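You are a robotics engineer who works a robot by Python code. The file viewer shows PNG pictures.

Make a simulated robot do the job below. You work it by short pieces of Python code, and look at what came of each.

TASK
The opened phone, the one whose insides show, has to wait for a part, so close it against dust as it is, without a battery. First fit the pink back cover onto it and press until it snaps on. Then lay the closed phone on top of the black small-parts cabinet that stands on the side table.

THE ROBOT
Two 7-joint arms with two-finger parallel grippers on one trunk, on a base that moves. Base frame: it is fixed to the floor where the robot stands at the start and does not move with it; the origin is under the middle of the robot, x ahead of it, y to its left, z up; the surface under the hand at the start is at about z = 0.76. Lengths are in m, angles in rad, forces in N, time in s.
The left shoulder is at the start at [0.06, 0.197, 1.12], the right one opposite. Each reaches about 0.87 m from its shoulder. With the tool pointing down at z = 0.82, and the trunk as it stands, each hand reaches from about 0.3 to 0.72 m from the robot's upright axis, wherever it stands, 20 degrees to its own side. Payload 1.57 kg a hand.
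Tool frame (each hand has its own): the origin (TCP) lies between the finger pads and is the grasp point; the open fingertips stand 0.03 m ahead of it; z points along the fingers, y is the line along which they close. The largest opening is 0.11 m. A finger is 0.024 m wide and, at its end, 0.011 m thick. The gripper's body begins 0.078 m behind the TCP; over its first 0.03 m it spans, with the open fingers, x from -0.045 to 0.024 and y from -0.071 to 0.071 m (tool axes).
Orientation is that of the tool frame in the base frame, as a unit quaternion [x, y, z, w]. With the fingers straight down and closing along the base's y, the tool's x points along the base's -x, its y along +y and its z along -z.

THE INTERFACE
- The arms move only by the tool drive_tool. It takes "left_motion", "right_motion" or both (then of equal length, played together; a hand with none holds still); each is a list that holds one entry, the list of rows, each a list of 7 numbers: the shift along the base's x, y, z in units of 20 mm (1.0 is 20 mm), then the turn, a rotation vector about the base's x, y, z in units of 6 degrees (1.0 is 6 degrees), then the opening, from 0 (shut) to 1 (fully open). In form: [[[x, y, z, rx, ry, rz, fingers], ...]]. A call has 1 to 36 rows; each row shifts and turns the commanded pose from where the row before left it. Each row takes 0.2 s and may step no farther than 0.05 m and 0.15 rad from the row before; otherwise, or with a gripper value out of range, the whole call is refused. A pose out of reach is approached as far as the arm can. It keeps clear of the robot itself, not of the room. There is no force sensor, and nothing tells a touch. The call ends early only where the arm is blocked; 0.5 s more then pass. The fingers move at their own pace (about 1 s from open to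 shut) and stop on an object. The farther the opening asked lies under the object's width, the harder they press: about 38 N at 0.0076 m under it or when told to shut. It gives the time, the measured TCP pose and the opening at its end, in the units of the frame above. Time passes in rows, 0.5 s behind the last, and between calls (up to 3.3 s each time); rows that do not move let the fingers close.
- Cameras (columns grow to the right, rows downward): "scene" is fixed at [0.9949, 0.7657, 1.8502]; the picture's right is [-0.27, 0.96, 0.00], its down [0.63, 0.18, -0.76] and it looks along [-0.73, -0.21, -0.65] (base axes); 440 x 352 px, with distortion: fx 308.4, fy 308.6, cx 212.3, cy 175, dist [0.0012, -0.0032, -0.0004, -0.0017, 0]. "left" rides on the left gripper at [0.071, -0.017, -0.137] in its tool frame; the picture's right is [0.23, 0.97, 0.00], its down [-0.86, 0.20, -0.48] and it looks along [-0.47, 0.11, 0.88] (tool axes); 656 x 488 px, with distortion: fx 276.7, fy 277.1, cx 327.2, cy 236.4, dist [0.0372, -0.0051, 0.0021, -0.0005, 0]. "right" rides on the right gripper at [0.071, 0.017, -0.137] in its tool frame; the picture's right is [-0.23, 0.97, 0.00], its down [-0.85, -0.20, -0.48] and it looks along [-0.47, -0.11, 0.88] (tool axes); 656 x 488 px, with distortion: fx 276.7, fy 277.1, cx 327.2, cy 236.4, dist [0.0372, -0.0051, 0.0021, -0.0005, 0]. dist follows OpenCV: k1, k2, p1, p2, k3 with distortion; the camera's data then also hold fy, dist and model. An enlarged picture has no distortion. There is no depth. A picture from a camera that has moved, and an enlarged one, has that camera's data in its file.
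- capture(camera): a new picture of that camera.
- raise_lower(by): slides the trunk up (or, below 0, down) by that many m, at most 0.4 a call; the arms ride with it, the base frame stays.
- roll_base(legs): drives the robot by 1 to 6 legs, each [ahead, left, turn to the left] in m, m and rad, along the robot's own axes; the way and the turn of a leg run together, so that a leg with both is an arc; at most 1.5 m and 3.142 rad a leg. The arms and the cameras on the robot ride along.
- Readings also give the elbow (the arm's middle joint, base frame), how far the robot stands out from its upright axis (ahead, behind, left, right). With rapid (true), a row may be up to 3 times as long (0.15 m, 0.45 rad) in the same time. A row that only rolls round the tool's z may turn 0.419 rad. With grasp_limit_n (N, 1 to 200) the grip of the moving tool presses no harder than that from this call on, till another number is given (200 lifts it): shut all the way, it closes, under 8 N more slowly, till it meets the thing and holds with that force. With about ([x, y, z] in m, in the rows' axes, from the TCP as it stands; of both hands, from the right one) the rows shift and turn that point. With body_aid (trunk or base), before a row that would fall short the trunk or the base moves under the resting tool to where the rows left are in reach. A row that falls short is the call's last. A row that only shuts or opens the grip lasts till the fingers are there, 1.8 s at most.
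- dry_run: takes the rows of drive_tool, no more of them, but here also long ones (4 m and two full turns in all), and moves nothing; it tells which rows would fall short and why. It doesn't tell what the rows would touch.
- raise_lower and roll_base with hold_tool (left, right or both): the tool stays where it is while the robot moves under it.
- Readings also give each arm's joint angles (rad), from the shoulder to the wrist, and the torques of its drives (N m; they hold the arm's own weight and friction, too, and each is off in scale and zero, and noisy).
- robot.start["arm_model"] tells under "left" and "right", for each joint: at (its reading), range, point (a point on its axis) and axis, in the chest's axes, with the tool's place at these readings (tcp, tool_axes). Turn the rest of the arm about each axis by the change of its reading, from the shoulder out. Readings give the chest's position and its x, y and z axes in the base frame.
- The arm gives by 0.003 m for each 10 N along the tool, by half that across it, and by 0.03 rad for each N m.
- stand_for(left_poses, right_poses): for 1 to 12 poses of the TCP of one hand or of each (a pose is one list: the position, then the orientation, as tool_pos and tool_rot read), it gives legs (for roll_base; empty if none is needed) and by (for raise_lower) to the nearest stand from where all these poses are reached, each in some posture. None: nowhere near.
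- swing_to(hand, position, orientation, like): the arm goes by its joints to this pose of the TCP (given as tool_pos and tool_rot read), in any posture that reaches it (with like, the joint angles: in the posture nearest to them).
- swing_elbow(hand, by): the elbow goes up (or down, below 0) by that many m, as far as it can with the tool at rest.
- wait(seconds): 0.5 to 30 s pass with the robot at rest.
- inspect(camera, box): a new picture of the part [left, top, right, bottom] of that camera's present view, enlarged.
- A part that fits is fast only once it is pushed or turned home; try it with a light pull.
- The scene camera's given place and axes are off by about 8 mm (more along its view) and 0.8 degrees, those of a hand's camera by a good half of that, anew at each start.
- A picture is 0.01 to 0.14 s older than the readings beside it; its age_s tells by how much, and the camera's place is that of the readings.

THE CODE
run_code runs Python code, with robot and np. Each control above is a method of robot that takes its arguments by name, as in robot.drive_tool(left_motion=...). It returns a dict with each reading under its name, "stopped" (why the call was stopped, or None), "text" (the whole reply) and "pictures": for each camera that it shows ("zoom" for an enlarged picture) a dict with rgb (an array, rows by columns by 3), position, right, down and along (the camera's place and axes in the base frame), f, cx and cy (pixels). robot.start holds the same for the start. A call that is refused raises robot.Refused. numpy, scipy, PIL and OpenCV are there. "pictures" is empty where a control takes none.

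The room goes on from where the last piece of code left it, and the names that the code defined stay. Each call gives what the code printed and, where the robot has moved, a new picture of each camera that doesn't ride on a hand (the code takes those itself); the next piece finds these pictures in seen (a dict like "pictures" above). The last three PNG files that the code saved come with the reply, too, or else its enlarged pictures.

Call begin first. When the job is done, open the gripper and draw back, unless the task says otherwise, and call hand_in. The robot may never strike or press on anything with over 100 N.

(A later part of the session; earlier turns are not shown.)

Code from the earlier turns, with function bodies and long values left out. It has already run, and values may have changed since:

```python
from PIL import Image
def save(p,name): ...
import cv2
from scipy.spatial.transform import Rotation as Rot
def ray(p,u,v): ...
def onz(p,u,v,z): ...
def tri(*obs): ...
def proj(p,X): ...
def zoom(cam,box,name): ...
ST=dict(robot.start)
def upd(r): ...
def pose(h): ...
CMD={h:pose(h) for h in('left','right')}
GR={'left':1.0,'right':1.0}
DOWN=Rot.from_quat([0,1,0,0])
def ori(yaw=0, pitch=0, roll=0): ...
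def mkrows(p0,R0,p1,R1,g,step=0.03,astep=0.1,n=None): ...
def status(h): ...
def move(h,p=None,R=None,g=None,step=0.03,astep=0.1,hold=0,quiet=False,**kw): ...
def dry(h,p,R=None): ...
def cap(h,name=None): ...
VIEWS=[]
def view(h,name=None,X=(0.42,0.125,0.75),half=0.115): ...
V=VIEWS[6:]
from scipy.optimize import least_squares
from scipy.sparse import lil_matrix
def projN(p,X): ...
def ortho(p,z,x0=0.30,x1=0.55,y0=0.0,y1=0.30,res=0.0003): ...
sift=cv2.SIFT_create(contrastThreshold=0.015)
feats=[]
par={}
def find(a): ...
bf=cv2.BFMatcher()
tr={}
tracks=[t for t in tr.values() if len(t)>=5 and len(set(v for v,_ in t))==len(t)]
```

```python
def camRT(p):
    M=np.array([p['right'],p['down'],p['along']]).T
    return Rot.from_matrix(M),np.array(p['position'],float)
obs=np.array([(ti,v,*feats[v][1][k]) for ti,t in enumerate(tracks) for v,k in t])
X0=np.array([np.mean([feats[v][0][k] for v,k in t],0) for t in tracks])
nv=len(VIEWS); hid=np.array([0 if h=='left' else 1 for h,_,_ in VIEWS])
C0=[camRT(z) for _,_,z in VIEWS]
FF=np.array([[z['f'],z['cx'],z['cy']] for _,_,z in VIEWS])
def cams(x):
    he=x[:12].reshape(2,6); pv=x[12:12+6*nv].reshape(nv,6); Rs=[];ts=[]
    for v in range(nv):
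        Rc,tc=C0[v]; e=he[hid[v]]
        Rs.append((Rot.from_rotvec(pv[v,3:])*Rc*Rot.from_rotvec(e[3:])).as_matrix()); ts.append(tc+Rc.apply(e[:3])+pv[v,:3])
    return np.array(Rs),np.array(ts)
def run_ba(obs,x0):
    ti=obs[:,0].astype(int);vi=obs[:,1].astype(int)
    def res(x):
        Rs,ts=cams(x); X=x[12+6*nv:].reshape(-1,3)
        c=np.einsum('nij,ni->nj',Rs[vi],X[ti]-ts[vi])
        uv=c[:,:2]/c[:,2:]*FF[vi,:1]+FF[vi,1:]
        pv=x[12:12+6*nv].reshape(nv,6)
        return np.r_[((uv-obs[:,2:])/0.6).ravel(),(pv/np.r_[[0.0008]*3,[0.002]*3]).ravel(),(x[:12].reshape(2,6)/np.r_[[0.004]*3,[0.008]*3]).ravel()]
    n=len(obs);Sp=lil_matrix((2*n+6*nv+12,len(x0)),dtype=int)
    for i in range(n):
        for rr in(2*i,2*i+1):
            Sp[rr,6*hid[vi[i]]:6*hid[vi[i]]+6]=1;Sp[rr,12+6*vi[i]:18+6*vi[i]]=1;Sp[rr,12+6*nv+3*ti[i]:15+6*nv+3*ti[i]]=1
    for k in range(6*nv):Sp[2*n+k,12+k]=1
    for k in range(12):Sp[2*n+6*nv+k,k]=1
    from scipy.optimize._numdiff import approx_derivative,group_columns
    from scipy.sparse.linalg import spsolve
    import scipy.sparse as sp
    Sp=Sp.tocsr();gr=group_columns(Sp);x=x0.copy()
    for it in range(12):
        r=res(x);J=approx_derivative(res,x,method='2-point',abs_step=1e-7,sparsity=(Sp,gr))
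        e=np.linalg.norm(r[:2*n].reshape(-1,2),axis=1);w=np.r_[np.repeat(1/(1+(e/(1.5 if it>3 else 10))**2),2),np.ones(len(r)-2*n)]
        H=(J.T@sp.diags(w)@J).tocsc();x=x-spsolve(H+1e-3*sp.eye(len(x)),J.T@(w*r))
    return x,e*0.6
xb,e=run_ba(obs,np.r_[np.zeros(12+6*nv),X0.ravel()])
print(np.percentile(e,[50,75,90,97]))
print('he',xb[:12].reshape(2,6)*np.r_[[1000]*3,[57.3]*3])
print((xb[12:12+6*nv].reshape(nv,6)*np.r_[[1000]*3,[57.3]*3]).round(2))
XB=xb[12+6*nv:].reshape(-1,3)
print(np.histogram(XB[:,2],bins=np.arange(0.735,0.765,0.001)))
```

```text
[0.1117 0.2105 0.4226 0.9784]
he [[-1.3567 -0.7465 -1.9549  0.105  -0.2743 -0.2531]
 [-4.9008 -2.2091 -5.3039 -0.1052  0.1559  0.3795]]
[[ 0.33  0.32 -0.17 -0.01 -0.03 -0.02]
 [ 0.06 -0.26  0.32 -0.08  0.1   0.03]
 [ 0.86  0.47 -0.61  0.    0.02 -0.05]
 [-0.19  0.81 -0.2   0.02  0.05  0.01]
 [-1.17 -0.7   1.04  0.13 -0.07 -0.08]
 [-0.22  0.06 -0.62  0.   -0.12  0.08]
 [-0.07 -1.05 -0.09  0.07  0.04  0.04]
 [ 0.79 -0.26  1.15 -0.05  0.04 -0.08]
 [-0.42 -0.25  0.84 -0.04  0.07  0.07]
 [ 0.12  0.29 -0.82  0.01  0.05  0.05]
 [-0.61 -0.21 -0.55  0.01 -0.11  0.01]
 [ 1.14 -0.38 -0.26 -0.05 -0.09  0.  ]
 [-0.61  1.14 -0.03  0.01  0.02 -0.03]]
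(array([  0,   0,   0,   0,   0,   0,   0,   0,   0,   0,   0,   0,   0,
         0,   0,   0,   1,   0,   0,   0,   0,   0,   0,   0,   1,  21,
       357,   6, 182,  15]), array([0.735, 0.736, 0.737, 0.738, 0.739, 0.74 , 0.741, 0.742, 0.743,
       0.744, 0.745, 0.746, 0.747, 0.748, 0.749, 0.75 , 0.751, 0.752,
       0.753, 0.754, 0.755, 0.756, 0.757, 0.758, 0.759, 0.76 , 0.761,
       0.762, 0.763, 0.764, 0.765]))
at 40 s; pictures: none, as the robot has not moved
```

```python
h_,b_=np.histogram(XB[:,2],bins=np.arange(0.758,0.776,0.0005)); print([(round(b,4),int(n)) for b,n in zip(b_,h_) if n])
HE={'left':xb[:6].copy(),'right':xb[6:12].copy()}
def fix(p,h):
    Rc,tc=camRT(p); e=HE[h]; M=(Rc*Rot.from_rotvec(e[3:])).as_matrix()
    q=dict(p); q.update(position=tc+Rc.apply(e[:3]),right=M[:,0],down=M[:,1],along=M[:,2]); return q
Rs,ts=cams(xb)
ZV=[];FV=[]
for v,(h,p,z) in enumerate(VIEWS):
    for src,dst in((z,ZV),(p,FV)):
        q=dict(src); q.update(position=ts[v],right=Rs[v][:,0],down=Rs[v][:,1],along=Rs[v][:,2]); dst.append(q)
m=abs(XB[:,2]-0.7613)<0.0007
A=np.c_[XB[m,:2]-[0.42,0.13],np.ones(m.sum())]; print('mat plane',np.linalg.lstsq(A,XB[m,2],rcond=None)[0])
def grid(o,x0,y0,res,step=0.01):
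    o=o.copy()
    for i in range(int(np.ceil(x0/step)),200):
        r_=int(round((i*step-x0)/res))
        if r_>=o.shape[0]:break
        cv2.line(o,(0,r_),(12,r_),(255,255,0),1); cv2.putText(o,f'{i*step:.2f}',(14,r_+4),0,0.35,(255,255,0))
    for i in range(int(np.ceil(y0/step)),200):
        c_=int(round((i*step-y0)/res))
        if c_>=o.shape[1]:break
        cv2.line(o,(c_,0),(c_,12),(255,255,0),1); cv2.putText(o,f'{i*step*100:.0f}',(c_-7,24),0,0.35,(255,255,0))
    return o
o,_=ortho(ZV[7],0.767,0.31,0.54,0.02,0.29,0.00025)
o=grid(o,0.31,0.02,0.00025)
o2=o.copy()
for X in XB:
    cv2.putText(o2,f'{(X[2]-0.7613)*1000:.0f}',(int((X[1]-0.02)/0.00025),int((X[0]-0.31)/0.00025)),0,0.35,(0,255,0))
Image.fromarray(o).save('o.png');Image.fromarray(o2).save('o2.png')
```

```text
[(np.float64(0.7595), 1), (np.float64(0.76), 2), (np.float64(0.7605), 19), (np.float64(0.761), 343), (np.float64(0.7615), 14), (np.float64(0.762), 2), (np.float64(0.7625), 4), (np.float64(0.763), 132), (np.float64(0.7635), 50), (np.float64(0.764), 10), (np.float64(0.7645), 5), (np.float64(0.765), 68), (np.float64(0.7655), 31), (np.float64(0.766), 38), (np.float64(0.7665), 34), (np.float64(0.767), 30), (np.float64(0.7675), 45), (np.float64(0.768), 11), (np.float64(0.7705), 1)]
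mat plane [-0.0009  0.0013  0.7612]
at 40 s; pictures: o.png, o2.png
```

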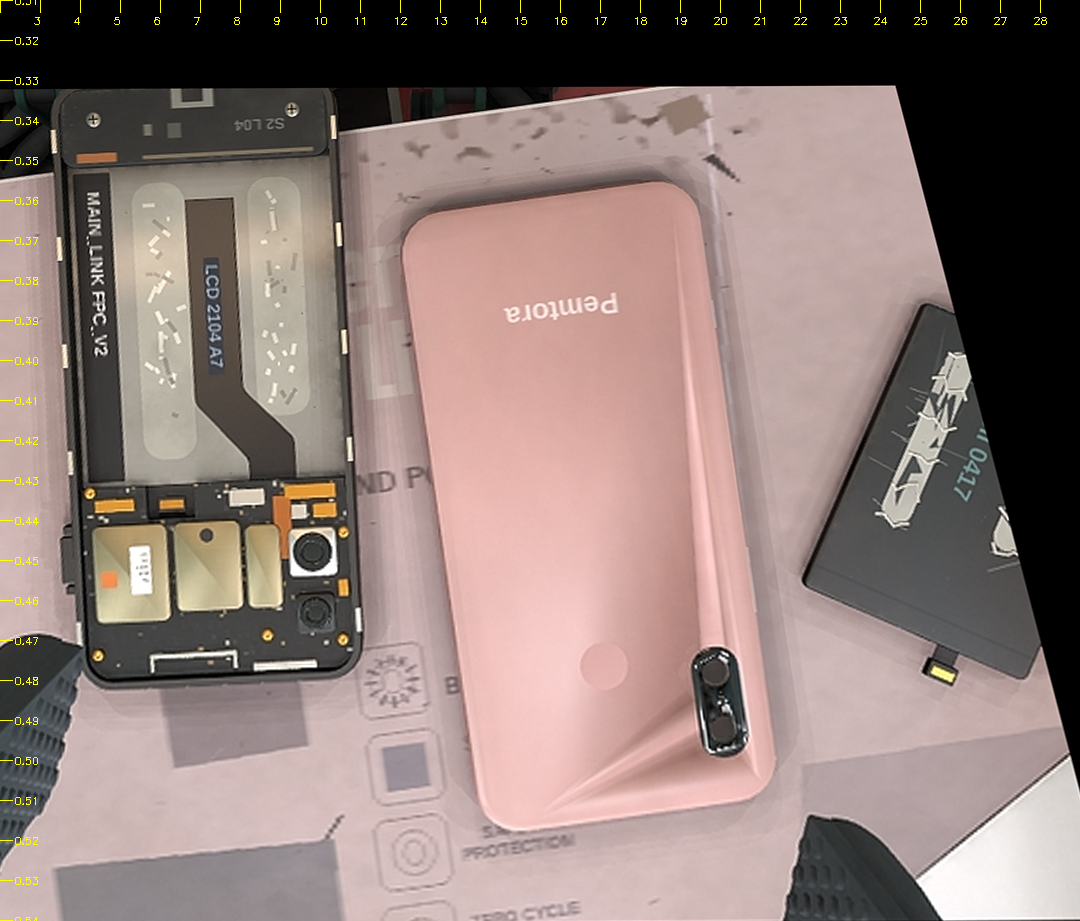

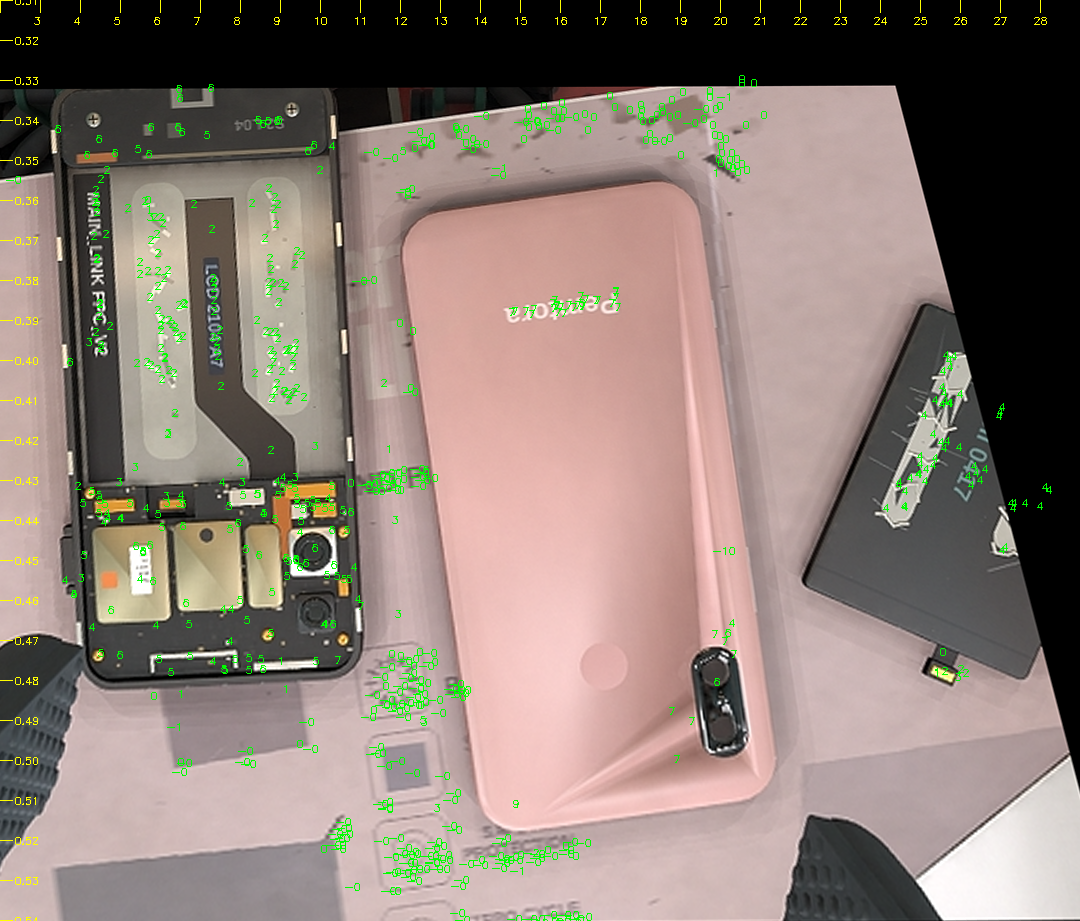

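```python
def goto(h,p=None,R=None,g=None,tol=0.0012,tries=2,**kw):
    # free-air move with correction from the measured pose
    p=CMD[h][0] if p is None else np.array(p,float); R=CMD[h][1] if R is None else R
    CMD[h]=pose(h)
    r=move(h,p,R,g,quiet=True,**kw)
    for i in range(tries):
        q,Q=pose(h)
        if r['stopped'] or (np.linalg.norm(q-p)<tol and (Q*R.inv()).magnitude()<0.006): break
        CMD[h]=(q,Q); r=move(h,p,R,quiet=True,hold=1)
    status(h); return r
def zat(h,X,half,name=None):
    p=fix(cap(h),h)
    c=proj(p,X); d=(np.array(X)-p['position'])@p['along']; s=half*p['f']/d
    box=[max(0,c[0]-s*1.34),max(0,c[1]-s),min(656,c[0]+s*1.34),min(488,c[1]+s)]
    z=fix(robot.inspect(camera=h,box=[int(b) for b in box])['pictures']['zoom'],h)
    if name: save(z,name)
    return z
goto('left',[0.44,0.0,0.88],ori(0,0,35))
a1=zat('left',[0.45,0.045,0.765],0.035,'a1.png')
a2=zat('left',[0.44,0.13,0.765],0.07,'a2.png')
cap('left','l.png');
```

```text
left pos [ 0.4371 -0.001   0.8801] err [-0.0029 -0.001   0.0001] rot err deg [ 0.02  0.03 -0.47] grip 0.1101 stopped None
at 44 s; pictures: scene, a1.png, a2.png, l.png
```

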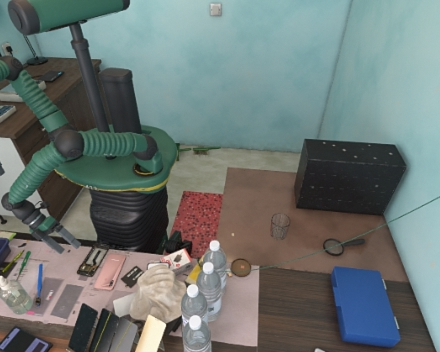

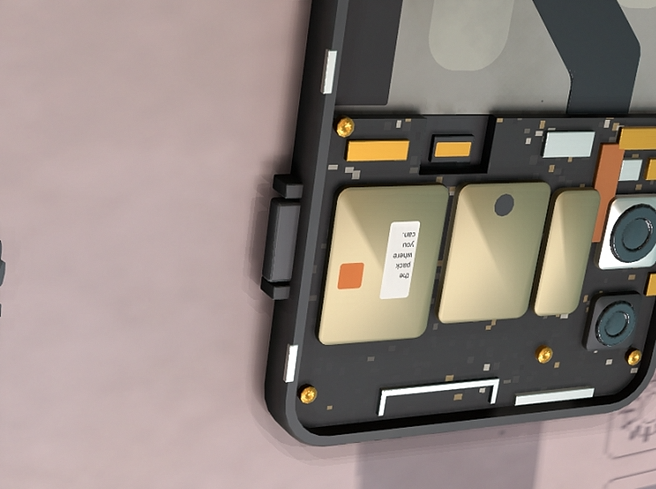

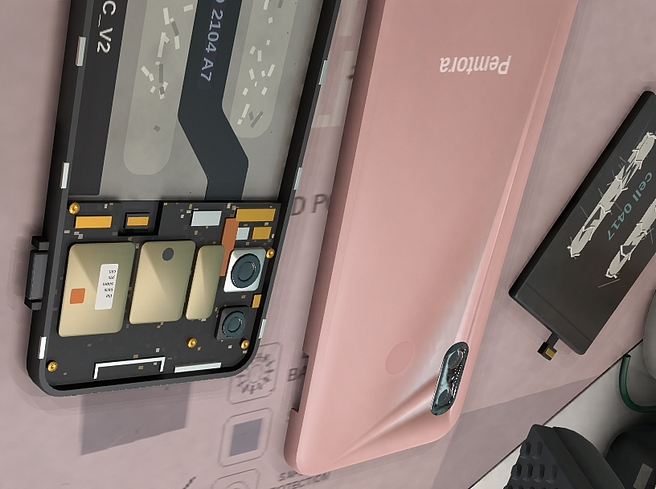

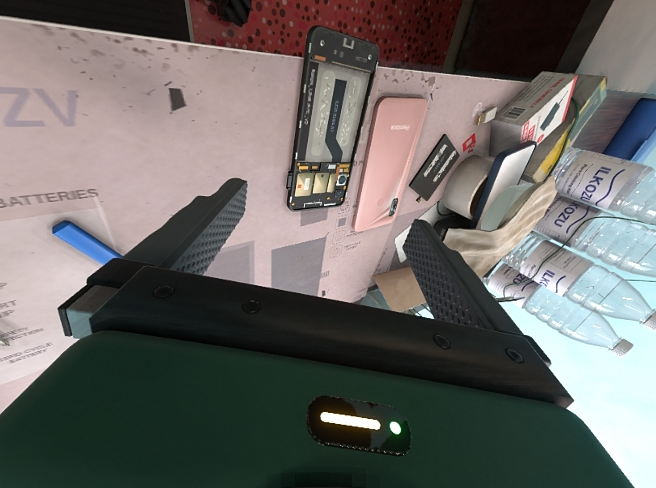

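```python
def rrect(cx,cy,yaw,Ln,W,r,z,n=8):
    pts=[]
    for k,(sx,sy) in enumerate([(1,1),(-1,1),(-1,-1),(1,-1)]):
        for a in np.linspace(k*np.pi/2,(k+1)*np.pi/2,n):
            pts.append([sx*(Ln/2-r)+r*np.cos(a),sy*(W/2-r)+r*np.sin(a)])
    pts=np.array(pts);c,s=np.cos(np.radians(yaw)),np.sin(np.radians(yaw))
    return np.c_[cx+c*pts[:,0]-s*pts[:,1],cy+s*pts[:,0]+c*pts[:,1],np.full(len(pts),z)]
def local_ortho(p,cx,cy,yaw,z,hl=0.088,hw=0.047,res=0.0002):
    a=np.arange(-hl,hl,res);b=np.arange(-hw,hw,res);A,B=np.meshgrid(a,b,indexing='ij')
    c,s=np.cos(np.radians(yaw)),np.sin(np.radians(yaw))
    X=np.stack([cx+c*A-s*B,cy+s*A+c*B,np.full(A.shape,z)],-1)
    uv=projN(p,X).astype(np.float32)
    return cv2.remap(np.asarray(p['rgb']),uv[...,0],uv[...,1],cv2.INTER_CUBIC)
def boxed(o,Ln,W,hl=0.088,hw=0.047,res=0.0002,col=(0,255,0)):
    o=o.copy()
    for sx in(-1,1):
        r_=int(round((hl+sx*Ln/2)/res)); o[r_,::4]=col; o[r_,1::4]=col
        c_=int(round((hw+sx*W/2)/res)); o[::4,c_]=col; o[1::4,c_]=col
    return o
PH=[0.4035,0.0718,3.2]; CV=[0.4362,0.167,8.3]
print([ZV[i]['position'] for i in range(13)])
Image.fromarray(np.hstack([boxed(local_ortho(ZV[i],*PH,0.7675),0.153,0.072) for i in (0,4,6,11)])).save('o.png')
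Image.fromarray(np.hstack([boxed(local_ortho(ZV[i],*CV,0.767),0.157,0.075) for i in (1,5,7,11)])).save('o2.png')
```

```text
[array([0.3622, 0.0932, 1.1228]), array([0.402 , 0.1148, 1.0629]), array([ 0.3978, -0.0139,  1.0724]), array([0.3772, 0.2141, 1.093 ]), array([0.2794, 0.1211, 1.0375]), array([ 0.3725, -0.061 ,  1.0558]), array([0.3763, 0.1082, 1.1086]), array([0.3843, 0.1252, 1.0489]), array([0.3949, 0.0029, 1.0691]), array([0.3761, 0.2261, 1.0881]), array([0.2652, 0.1133, 1.0252]), array([0.3685, 0.2487, 1.0877]), array([0.3835, 0.0019, 1.0564])]
at 44 s; pictures: o.png, o2.png
```

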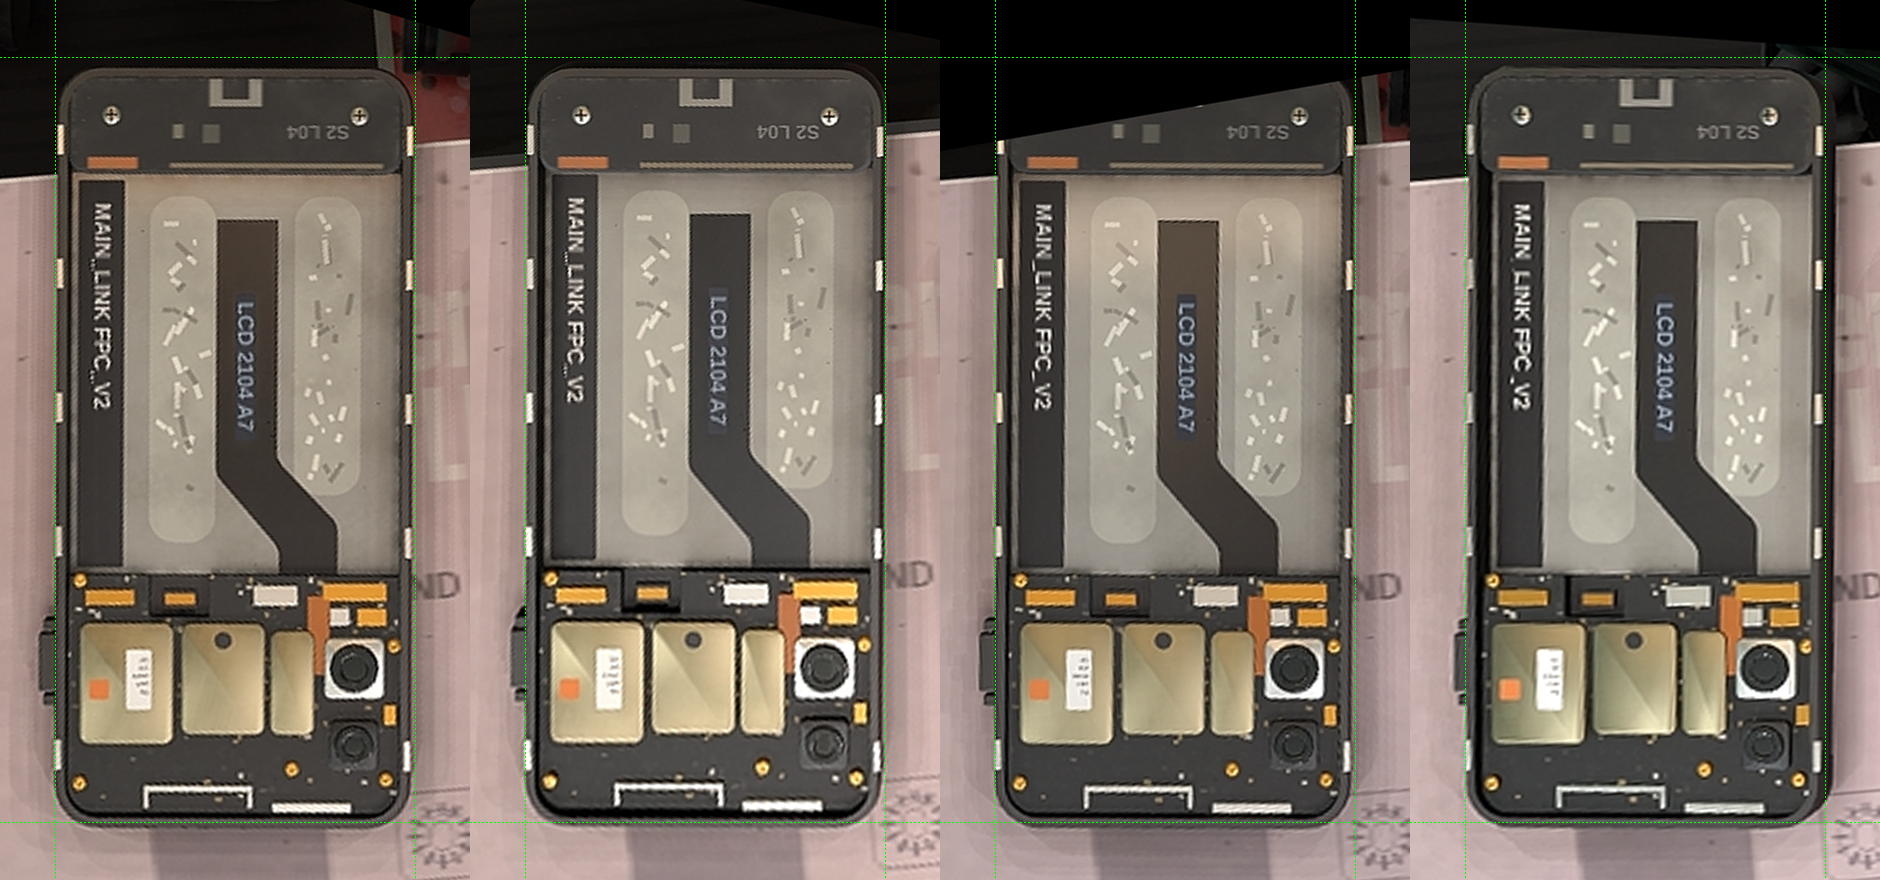

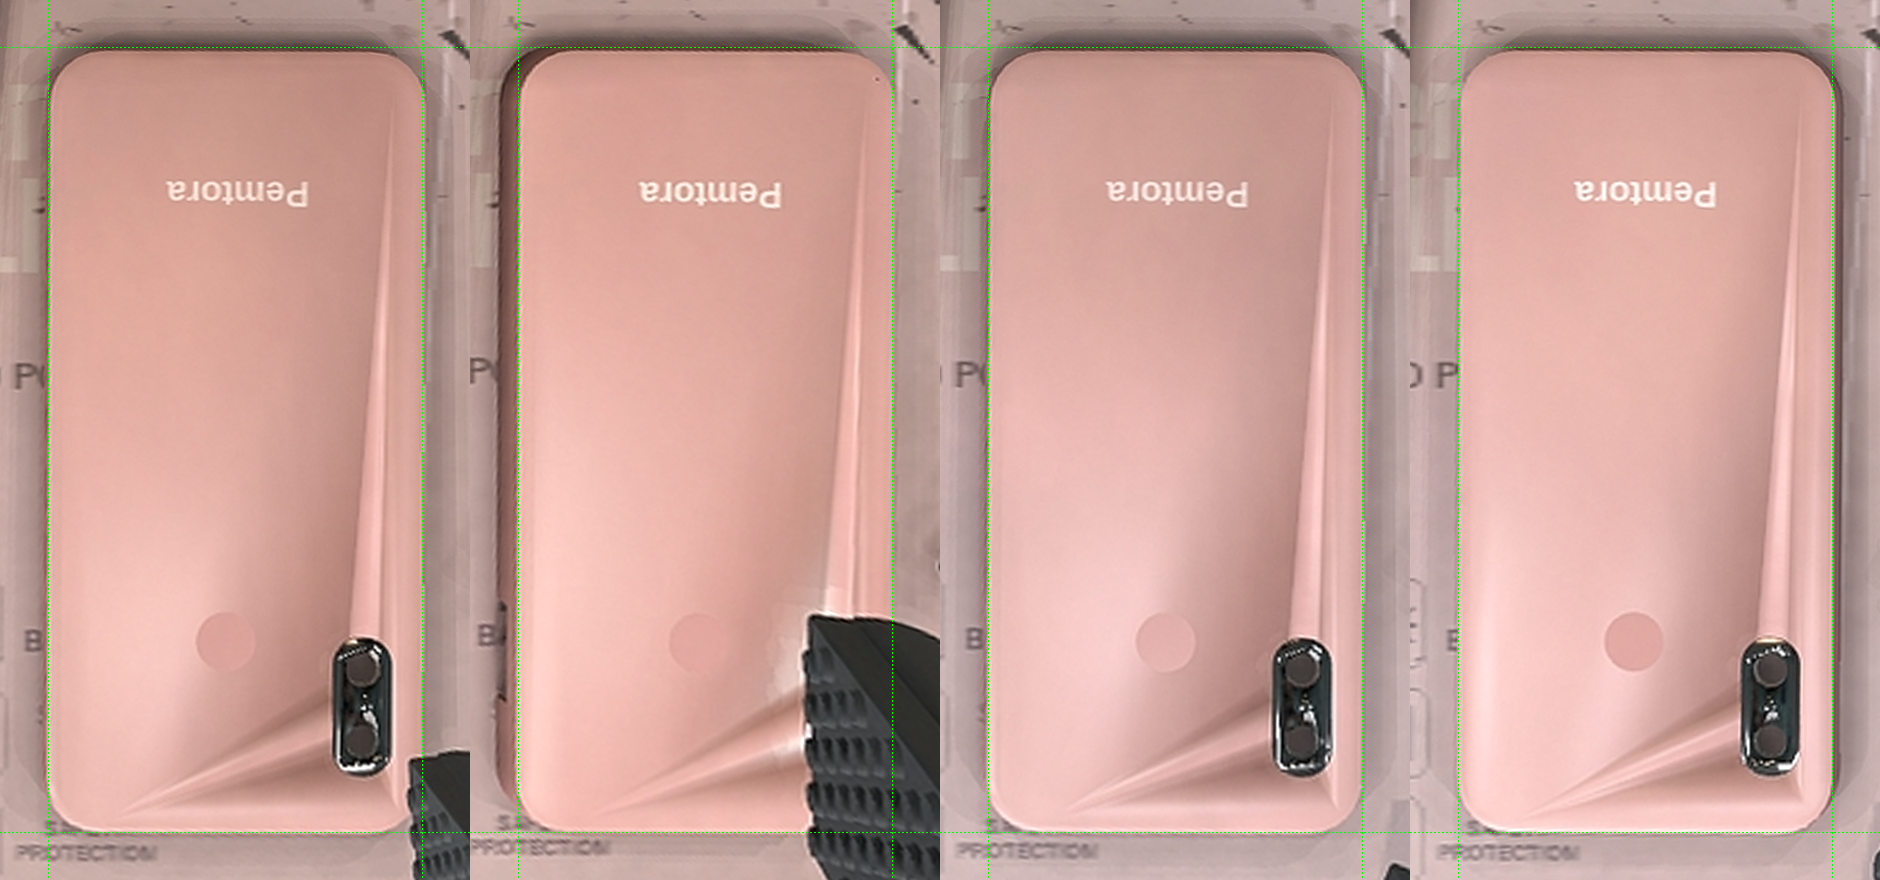

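```python
PH=[0.4046,0.0717,3.0]; CV=[0.4364,0.1673,8.2]; ZM=0.7612
def inrect(X,P,Ln,W):
    c,s=np.cos(np.radians(P[2])),np.sin(np.radians(P[2])); d=X[...,:2]-np.array(P[:2])
    return (abs(d[...,0]*c+d[...,1]*s)<Ln/2)&(abs(-d[...,0]*s+d[...,1]*c)<W/2)
ti=obs[:,0].astype(int)
good=np.array([np.median(e[ti==i])<0.3 for i in range(len(tracks))])
kind=np.where(inrect(XB,CV,0.16,0.079),'cover',np.where(inrect(XB,PH,0.153,0.074),'phone',np.where(abs(XB[:,2]-ZM)<0.0007,'mat','other')))
MD=np.array([feats[v][2][k] for t in tracks for v,k in t]); MI=ti.copy()
def pnp(p,X,uv):
    R0,t0=camRT(p)
    def mk(x):
        M=(Rot.from_rotvec(x[3:])*R0).as_matrix(); q=dict(p); q.update(position=t0+x[:3],right=M[:,0],down=M[:,1],along=M[:,2]); return q
    f=lambda x:np.r_[(projN(mk(x),X)-uv).ravel(),x[:3]/0.002*0.3,x[3:]/0.003*0.3]
    x=least_squares(f,np.zeros(6),loss='soft_l1',f_scale=1).x
    x=least_squares(f,x,loss='cauchy',f_scale=0.5).x
    return mk(x),x,np.linalg.norm(f(x)[:-6].reshape(-1,2),axis=1)
def matches(z,kinds):
    o,uv=ortho(z,0.762,0.29,0.58,-0.05,0.33,0.0004)
    m=((uv[...,0]>4)&(uv[...,0]<651)&(uv[...,1]>4)&(uv[...,1]<z['rgb'].shape[0]-5)).astype(np.uint8)
    k,d=sift.detectAndCompute(cv2.cvtColor(o,cv2.COLOR_RGB2GRAY),m)
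    pts=np.array([q.pt for q in k]); X=np.c_[0.29+pts[:,1]*0.0004,-0.05+pts[:,0]*0.0004,np.full(len(pts),0.762)]
    U=projN(z,X); sel=good[MI]&np.isin(kind[MI],kinds); I=MI[sel]
    ms=bf.match(d,MD[sel]); out={}
    for a in ms:
        t=I[a.trainIdx]
        if a.distance<230 and np.linalg.norm(X[a.queryIdx,:2]-XB[t,:2])<0.009 and (t not in out or out[t][0]>a.distance): out[t]=(a.distance,U[a.queryIdx])
    T=np.array(list(out)); return T,np.array([out[t][1] for t in T])
# camera in tool frame (mean of given), with correction
TC={}
for h in('left','right'):
    ts_=[];rs_=[]
    for hh,p,z in VIEWS:
        if hh==h:
            t,Rr=p['tool']; Rc,tc=camRT(p); ts_.append(Rr.inv().apply(tc-t)); rs_.append((Rr.inv()*Rc).as_quat())
    t=np.mean(ts_,0);Rc=Rot.from_quat(rs_).mean(); print(h,t,np.std(ts_,0))
    t=np.array([0.071,-0.017 if h=='left' else 0.017,-0.137])
    TC[h]=(t+Rc.apply(HE[h][:3]),Rc*Rot.from_rotvec(HE[h][3:]))
def tool_of(p,h):
    Rc,tc=camRT(p); Rt=Rc*TC[h][1].inv(); return tc-Rt.apply(TC[h][0]),Rt
def yrp(Rt): return (Rt*DOWN.inv()).as_euler('ZYX',degrees=True).round(2)
def locate(h,box=None,kinds=('mat','other'),name=None):
    if box is None: box=[150,0,550,298]
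    z=fix(robot.inspect(camera=h,box=box)['pictures']['zoom'],h)
    T,U=matches(z,kinds); q,x,e_=pnp(z,XB[T],U)
    t,Rt=tool_of(q,h)
    print('loc',h,'n',len(T),'inl',(e_<1).sum(),'med',np.median(e_).round(2),'tool',t,yrp(Rt),'| read',pose(h)[0],yrp(pose(h)[1]),'| cam-read',tool_of(z,h)[0])
    if name: save(q,name)
    return q,t,Rt
goto('left',[0.44,0.10,0.92],ori(5))
goto('left',[CV[0],CV[1],0.86],ori(CV[2]),g=0.085/0.11)
q,t,Rt=locate('left',name='a1.png')
r=upd(robot.wait(seconds=1)); q,t,Rt=locate('left')
r=robot.capture(camera='left'); print(r['text']); save(r['pictures']['left'],'l.png')
```

```text
left [ 0.0722 -0.0165 -0.1365] [0.0007 0.001  0.0012]
right [ 0.0711  0.0167 -0.1379] [0.0009 0.0007 0.0006]
left pos [0.4401 0.0996 0.921 ] err [ 0.0001 -0.0004  0.001 ] rot err deg [-0.    0.11  0.04] grip 0.1101 stopped None
left pos [0.4368 0.1673 0.8589] err [ 0.0004  0.     -0.0011] rot err deg [-0.01  0.11  0.06] grip 0.085 stopped None
loc left n 190 inl 181 med 0.12 tool [0.4342 0.1679 0.8591] [8.31 0.11 0.  ] | read [0.4368 0.1673 0.8589] [8.26 0.11 0.01] | cam-read [0.4339 0.1682 0.858 ]
loc left n 209 inl 202 med 0.14 tool [0.4342 0.1675 0.8592] [8.29 0.14 0.1 ] | read [0.437  0.1672 0.8589] [8.26 0.11 0.12] | cam-read [0.4342 0.1681 0.8579]
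taken
at 49 s; pictures: scene, a1.png, l.png
```

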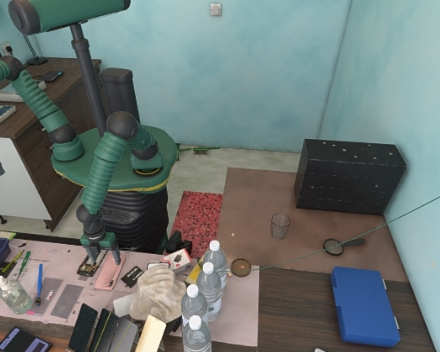

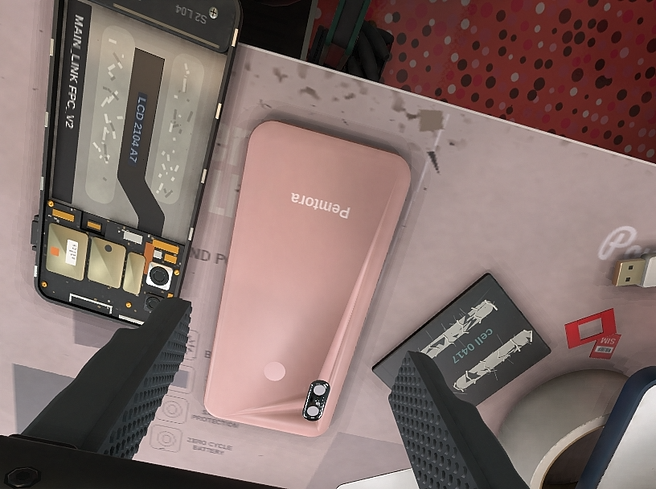

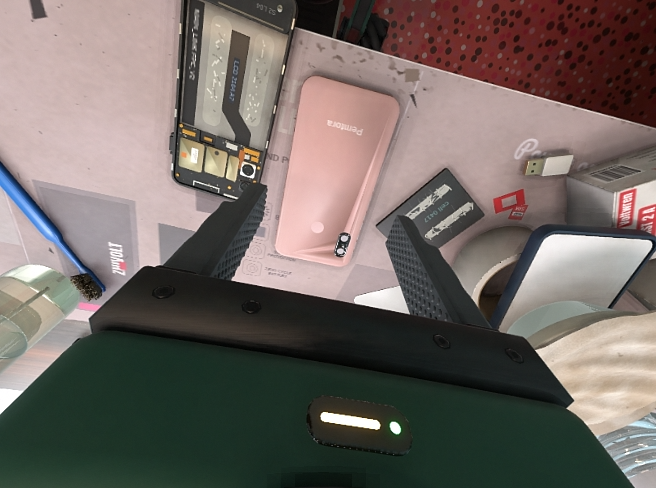

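```python
Rside=ori(90,-50)
print(Rside.as_matrix().round(2))
move('right',[0.40,-0.25,1.05],ori(45,-25),g=1.0)
dry('right',[0.42,-0.12,0.88],Rside)
```

```text
[[-0.   -1.    0.  ]
 [-0.64  0.    0.77]
 [-0.77  0.   -0.64]]
right pos [ 0.4004 -0.2498  1.0507] err [0.0004 0.0002 0.0007] rot err deg [0.05 0.14 0.18] grip 0.1101 stopped None
every row is in reach
at 51 s; pictures: scene
```

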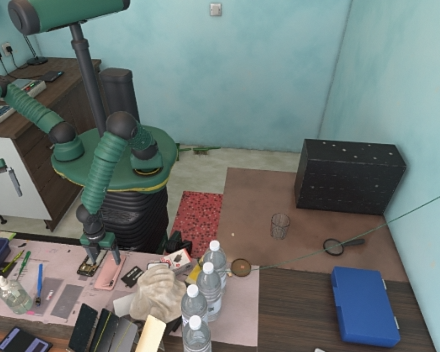

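```python
move('right',[0.41,-0.12,0.98],Rside)
goto('right',[0.41,-0.09,0.87],Rside)
print(ST['right_elbow'],ST['right_joint angles'])
cap('right','r.png')
def overlay(p,sets,name,scale=2):
    im=cv2.resize(np.asarray(p['rgb']),None,fx=scale,fy=scale,interpolation=cv2.INTER_CUBIC)
    for X,col in sets:
        uv=(projN(p,X)+0.5)*scale-0.5
        cv2.polylines(im,[np.round(uv*16).astype(np.int32)],True,col,1,cv2.LINE_AA,4)
    Image.fromarray(im).save(name)
def tips(t,Rt,w):
    return [(t+Rt.apply([[-0.012,s*w/2,0.03],[0.012,s*w/2,0.03],[0.012,s*(w/2+0.011),0.03],[-0.012,s*(w/2+0.011),0.03]]),(0,255,0)) for s in(-1,1)]
q,t,Rt=locate('left')
overlay(q,tips(t,Rt,0.085),'a1.png')
z=zat('right',[0.43,0.15,0.80],0.09)
T,U=matches(z,('mat','other','phone','cover')); qr,x,e_=pnp(z,XB[T],U); print(len(T),(e_<1).sum(),x)
overlay(qr,tips(t,Rt,0.085),'a2.png')
```

```text
right pos [ 0.4092 -0.1212  0.9806] err [-0.0008 -0.0012  0.0006] rot err deg [0.01 0.23 0.28] grip 0.1101 stopped None
right pos [ 0.4098 -0.0901  0.8718] err [-0.0002 -0.0001  0.0018] rot err deg [ 0.2  -0.26 -0.21] grip 0.1101 stopped None
[0.1819, -0.4831, 1.0847] [1.283, 1.67, 1.326, 2.108, -1.04, 0.829, -1.066]
loc left n 211 inl 205 med 0.11 tool [0.4345 0.1675 0.8588] [8.29 0.14 0.08] | read [0.4364 0.167  0.8591] [8.26 0.11 0.12] | cam-read [0.4344 0.168  0.8576]
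170 154 [ 0.0012 -0.0017 -0.0007  0.0029  0.0002 -0.0017]
at 56 s; pictures: scene, r.png, a1.png, a2.png
```

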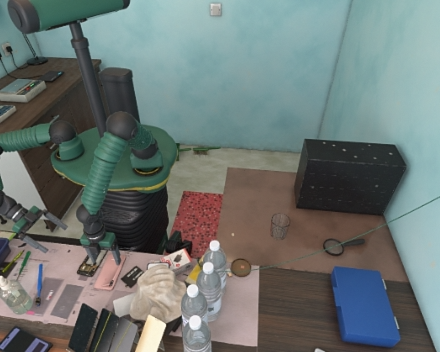

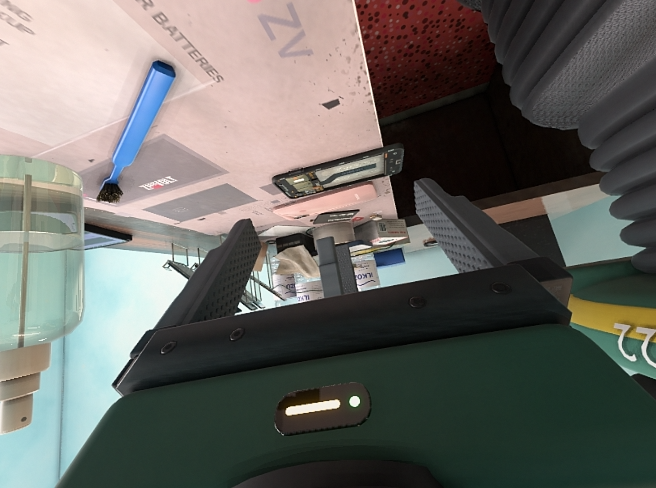

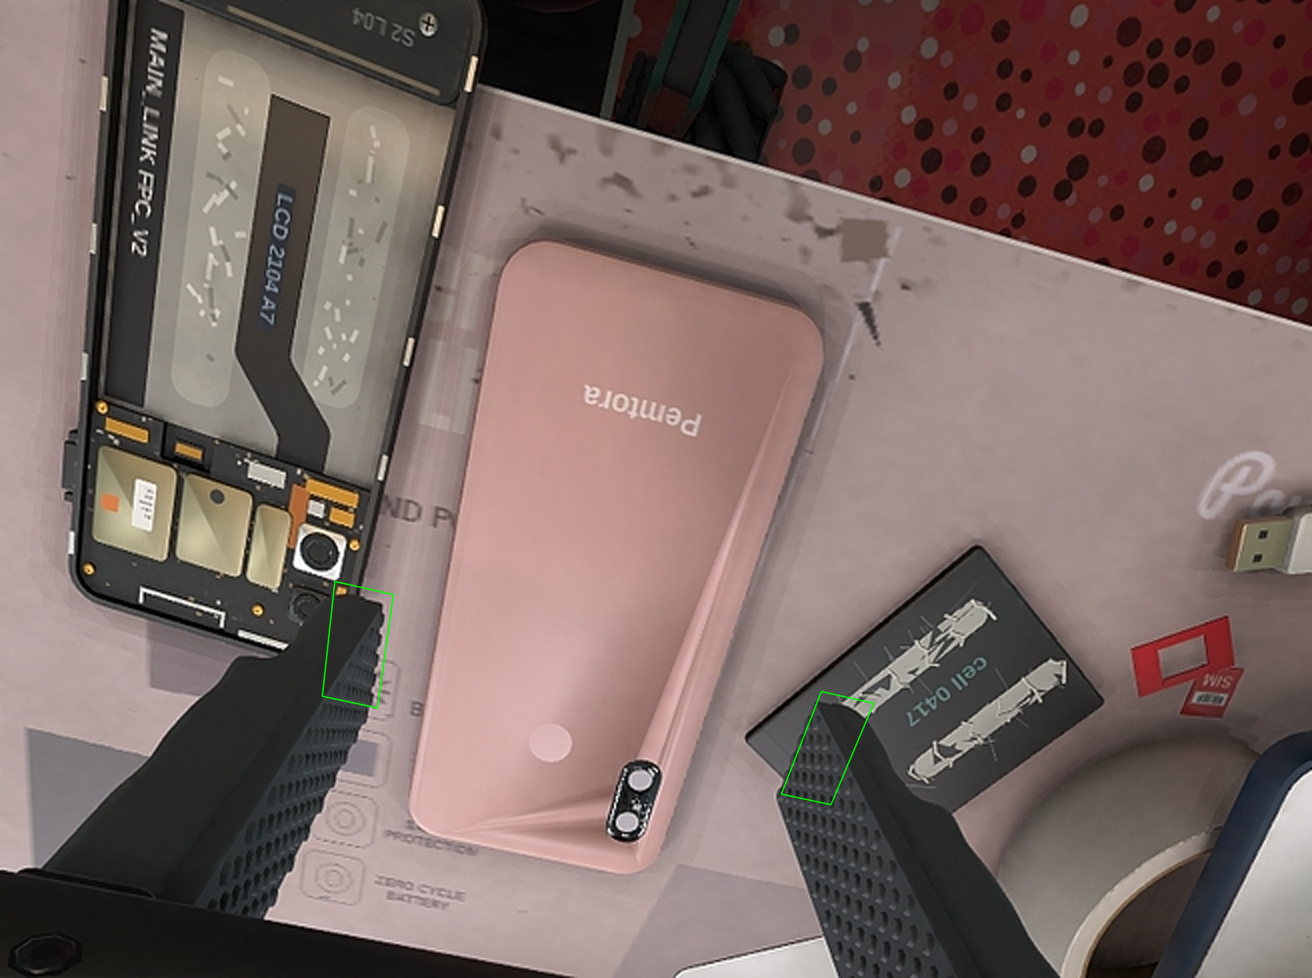

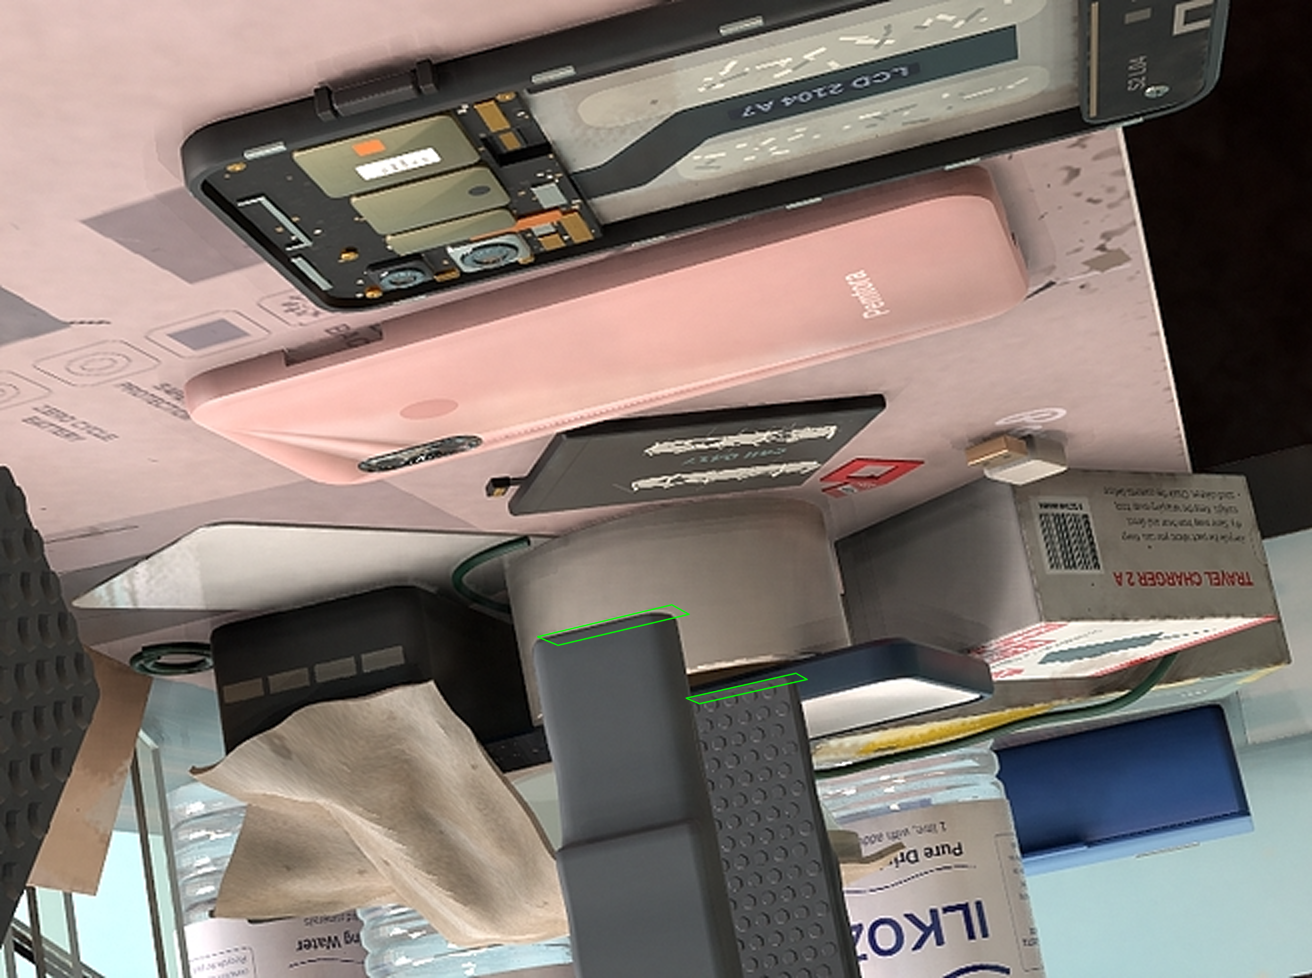

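```python
def nudge(h,dp=(0,0,0),rv=(0,0,0),g=None,n=None,hold=1,step=0.01,**kw):
    if g is not None: GR[h]=g
    dp=np.array(dp,float);rv=np.array(rv,float)
    if n is None: n=max(1,int(np.ceil(max(np.linalg.norm(dp)/step,np.linalg.norm(rv)/0.05))))
    rows=[list(map(float,np.r_[dp/n/0.02,rv/n/np.radians(6),GR[h]]))]*n+[[0,0,0,0,0,0,GR[h]]]*hold
    r=upd(robot.drive_tool(**{h+'_motion':[rows]},**kw)); CMD[h]=pose(h)
    if r['stopped']: print('STOPPED',r['text'])
    return r
def servo(h,p,R,it=3,tol=0.0004,**kw):
    for i in range(it+1):
        q,t,Rt=locate(h,**kw); dp=np.array(p)-t; rv=(R*Rt.inv()).as_rotvec()
        if (np.linalg.norm(dp)<tol and np.linalg.norm(rv)<0.003) or i==it: break
        nudge(h,dp,rv)
    return q,t,Rt
q,t,Rt=servo('left',[CV[0],CV[1]+0.0003,0.808],ori(CV[2]))
overlay(q,tips(t,Rt,0.085),'a1.png')
def side(X=(0.43,0.15,0.775),half=0.07,name='a2.png',sets=None,kinds=('mat','other')):
    z=zat('right',X,half)
    try:
        T,U=matches(z,kinds); z,x,e_=pnp(z,XB[T],U); print('side inl',(e_<1).sum(),x)
    except Exception as ex: print(ex)
    overlay(z,sets or [],name); Image.open(name).rotate(180).save(name); return z
qr=side(sets=tips(t,Rt,0.085))
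```

```text
loc left n 206 inl 201 med 0.12 tool [0.4345 0.1675 0.8588] [8.29 0.14 0.08] | read [0.4364 0.167  0.8591] [8.26 0.11 0.12] | cam-read [0.4344 0.168  0.8576]
loc left n 119 inl 117 med 0.14 tool [0.4373 0.167  0.8086] [ 8.28 -0.2  -0.32] | read [0.4375 0.1679 0.8079] [ 8.26 -0.33 -0.25] | cam-read [0.4386 0.1676 0.8072]
loc left n 130 inl 125 med 0.13 tool [0.4367 0.1672 0.8085] [ 8.32 -0.16  0.2 ] | read [0.4372 0.168  0.8076] [ 8.37 -0.25  0.21] | cam-read [0.4381 0.1684 0.8074]
loc left n 111 inl 106 med 0.12 tool [0.4363 0.1671 0.8074] [7.75 0.37 0.18] | read [0.4371 0.1657 0.8065] [ 7.91  0.24 -0.21] | cam-read [0.4371 0.1669 0.8077]
side inl 55 [ 0.0009 -0.0015 -0.0008  0.0033 -0.     -0.0017]
at 59 s; pictures: scene, a1.png, a2.png
```

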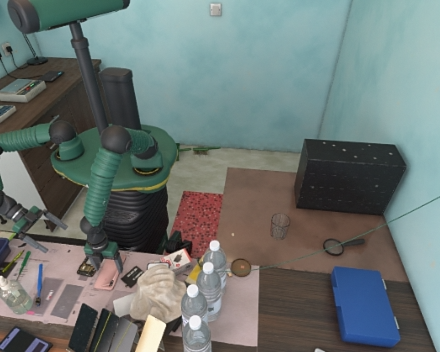

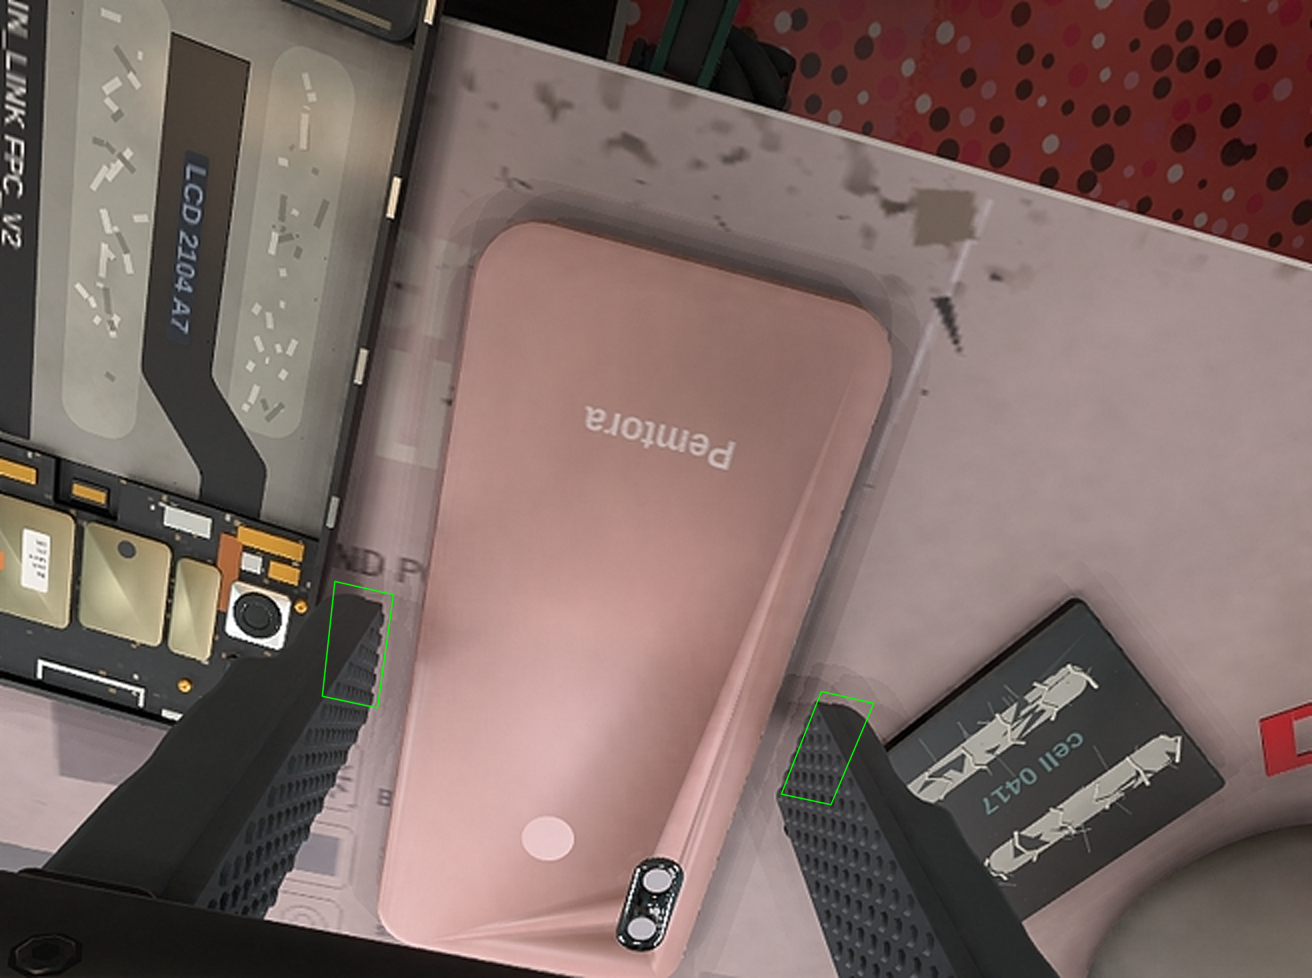

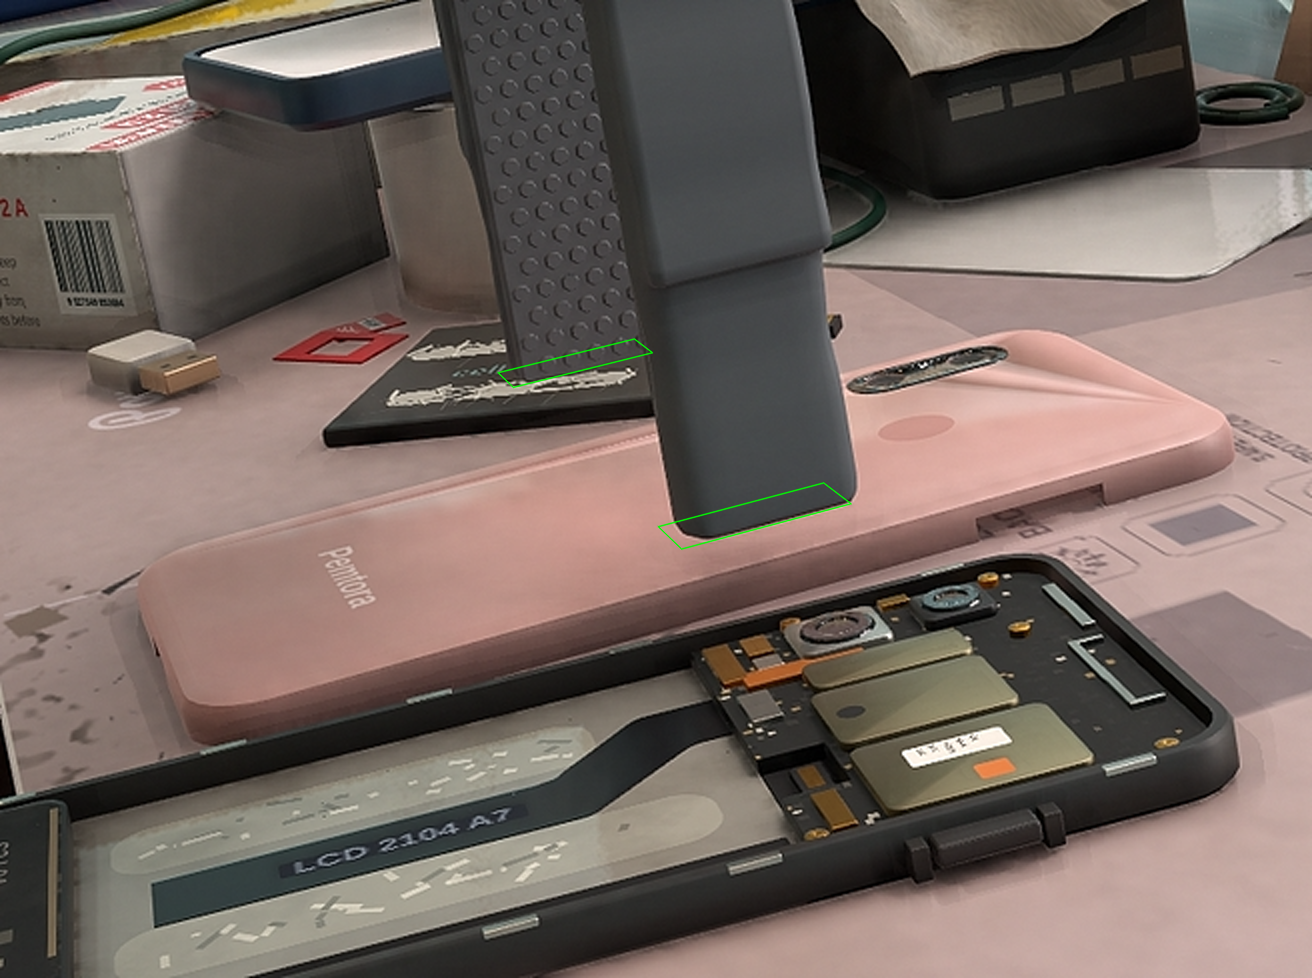

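```python
nudge('left',np.array([CV[0],CV[1]+0.0003,0.797])-t,(ori(CV[2])*Rt.inv()).as_rotvec()*0.6,step=0.004)
q,t,Rt=locate('left')
nudge('left',np.array([CV[0],CV[1]+0.0003,0.7919])-t,(ori(CV[2])*Rt.inv()).as_rotvec()*0.5,step=0.002)
q,t,Rt=locate('left')
print(ST['left_joint torques'])
overlay(q,tips(t,Rt,0.085),'a1.png')
qr=side(sets=tips(t,Rt,0.085))
```

```text
loc left n 97 inl 95 med 0.15 tool [0.4355 0.1683 0.7978] [ 7.97  0.2  -0.18] | read [0.4362 0.1678 0.7951] [ 8.02  0.24 -0.21] | cam-read [0.4349 0.1688 0.7968]
loc left n 92 inl 90 med 0.17 tool [0.437  0.1676 0.7914] [ 8.46 -0.27 -0.05] | read [0.4383 0.1676 0.791 ] [ 8.49 -0.34 -0.03] | cam-read [0.4367 0.168  0.7913]
[-0.07, -13.08, 1.58, -1.96, 0.11, 0.24, 0.13]
side inl 61 [ 0.001  -0.0015 -0.0006  0.0025  0.0006 -0.0019]
at 61 s; pictures: scene, a1.png, a2.png
```

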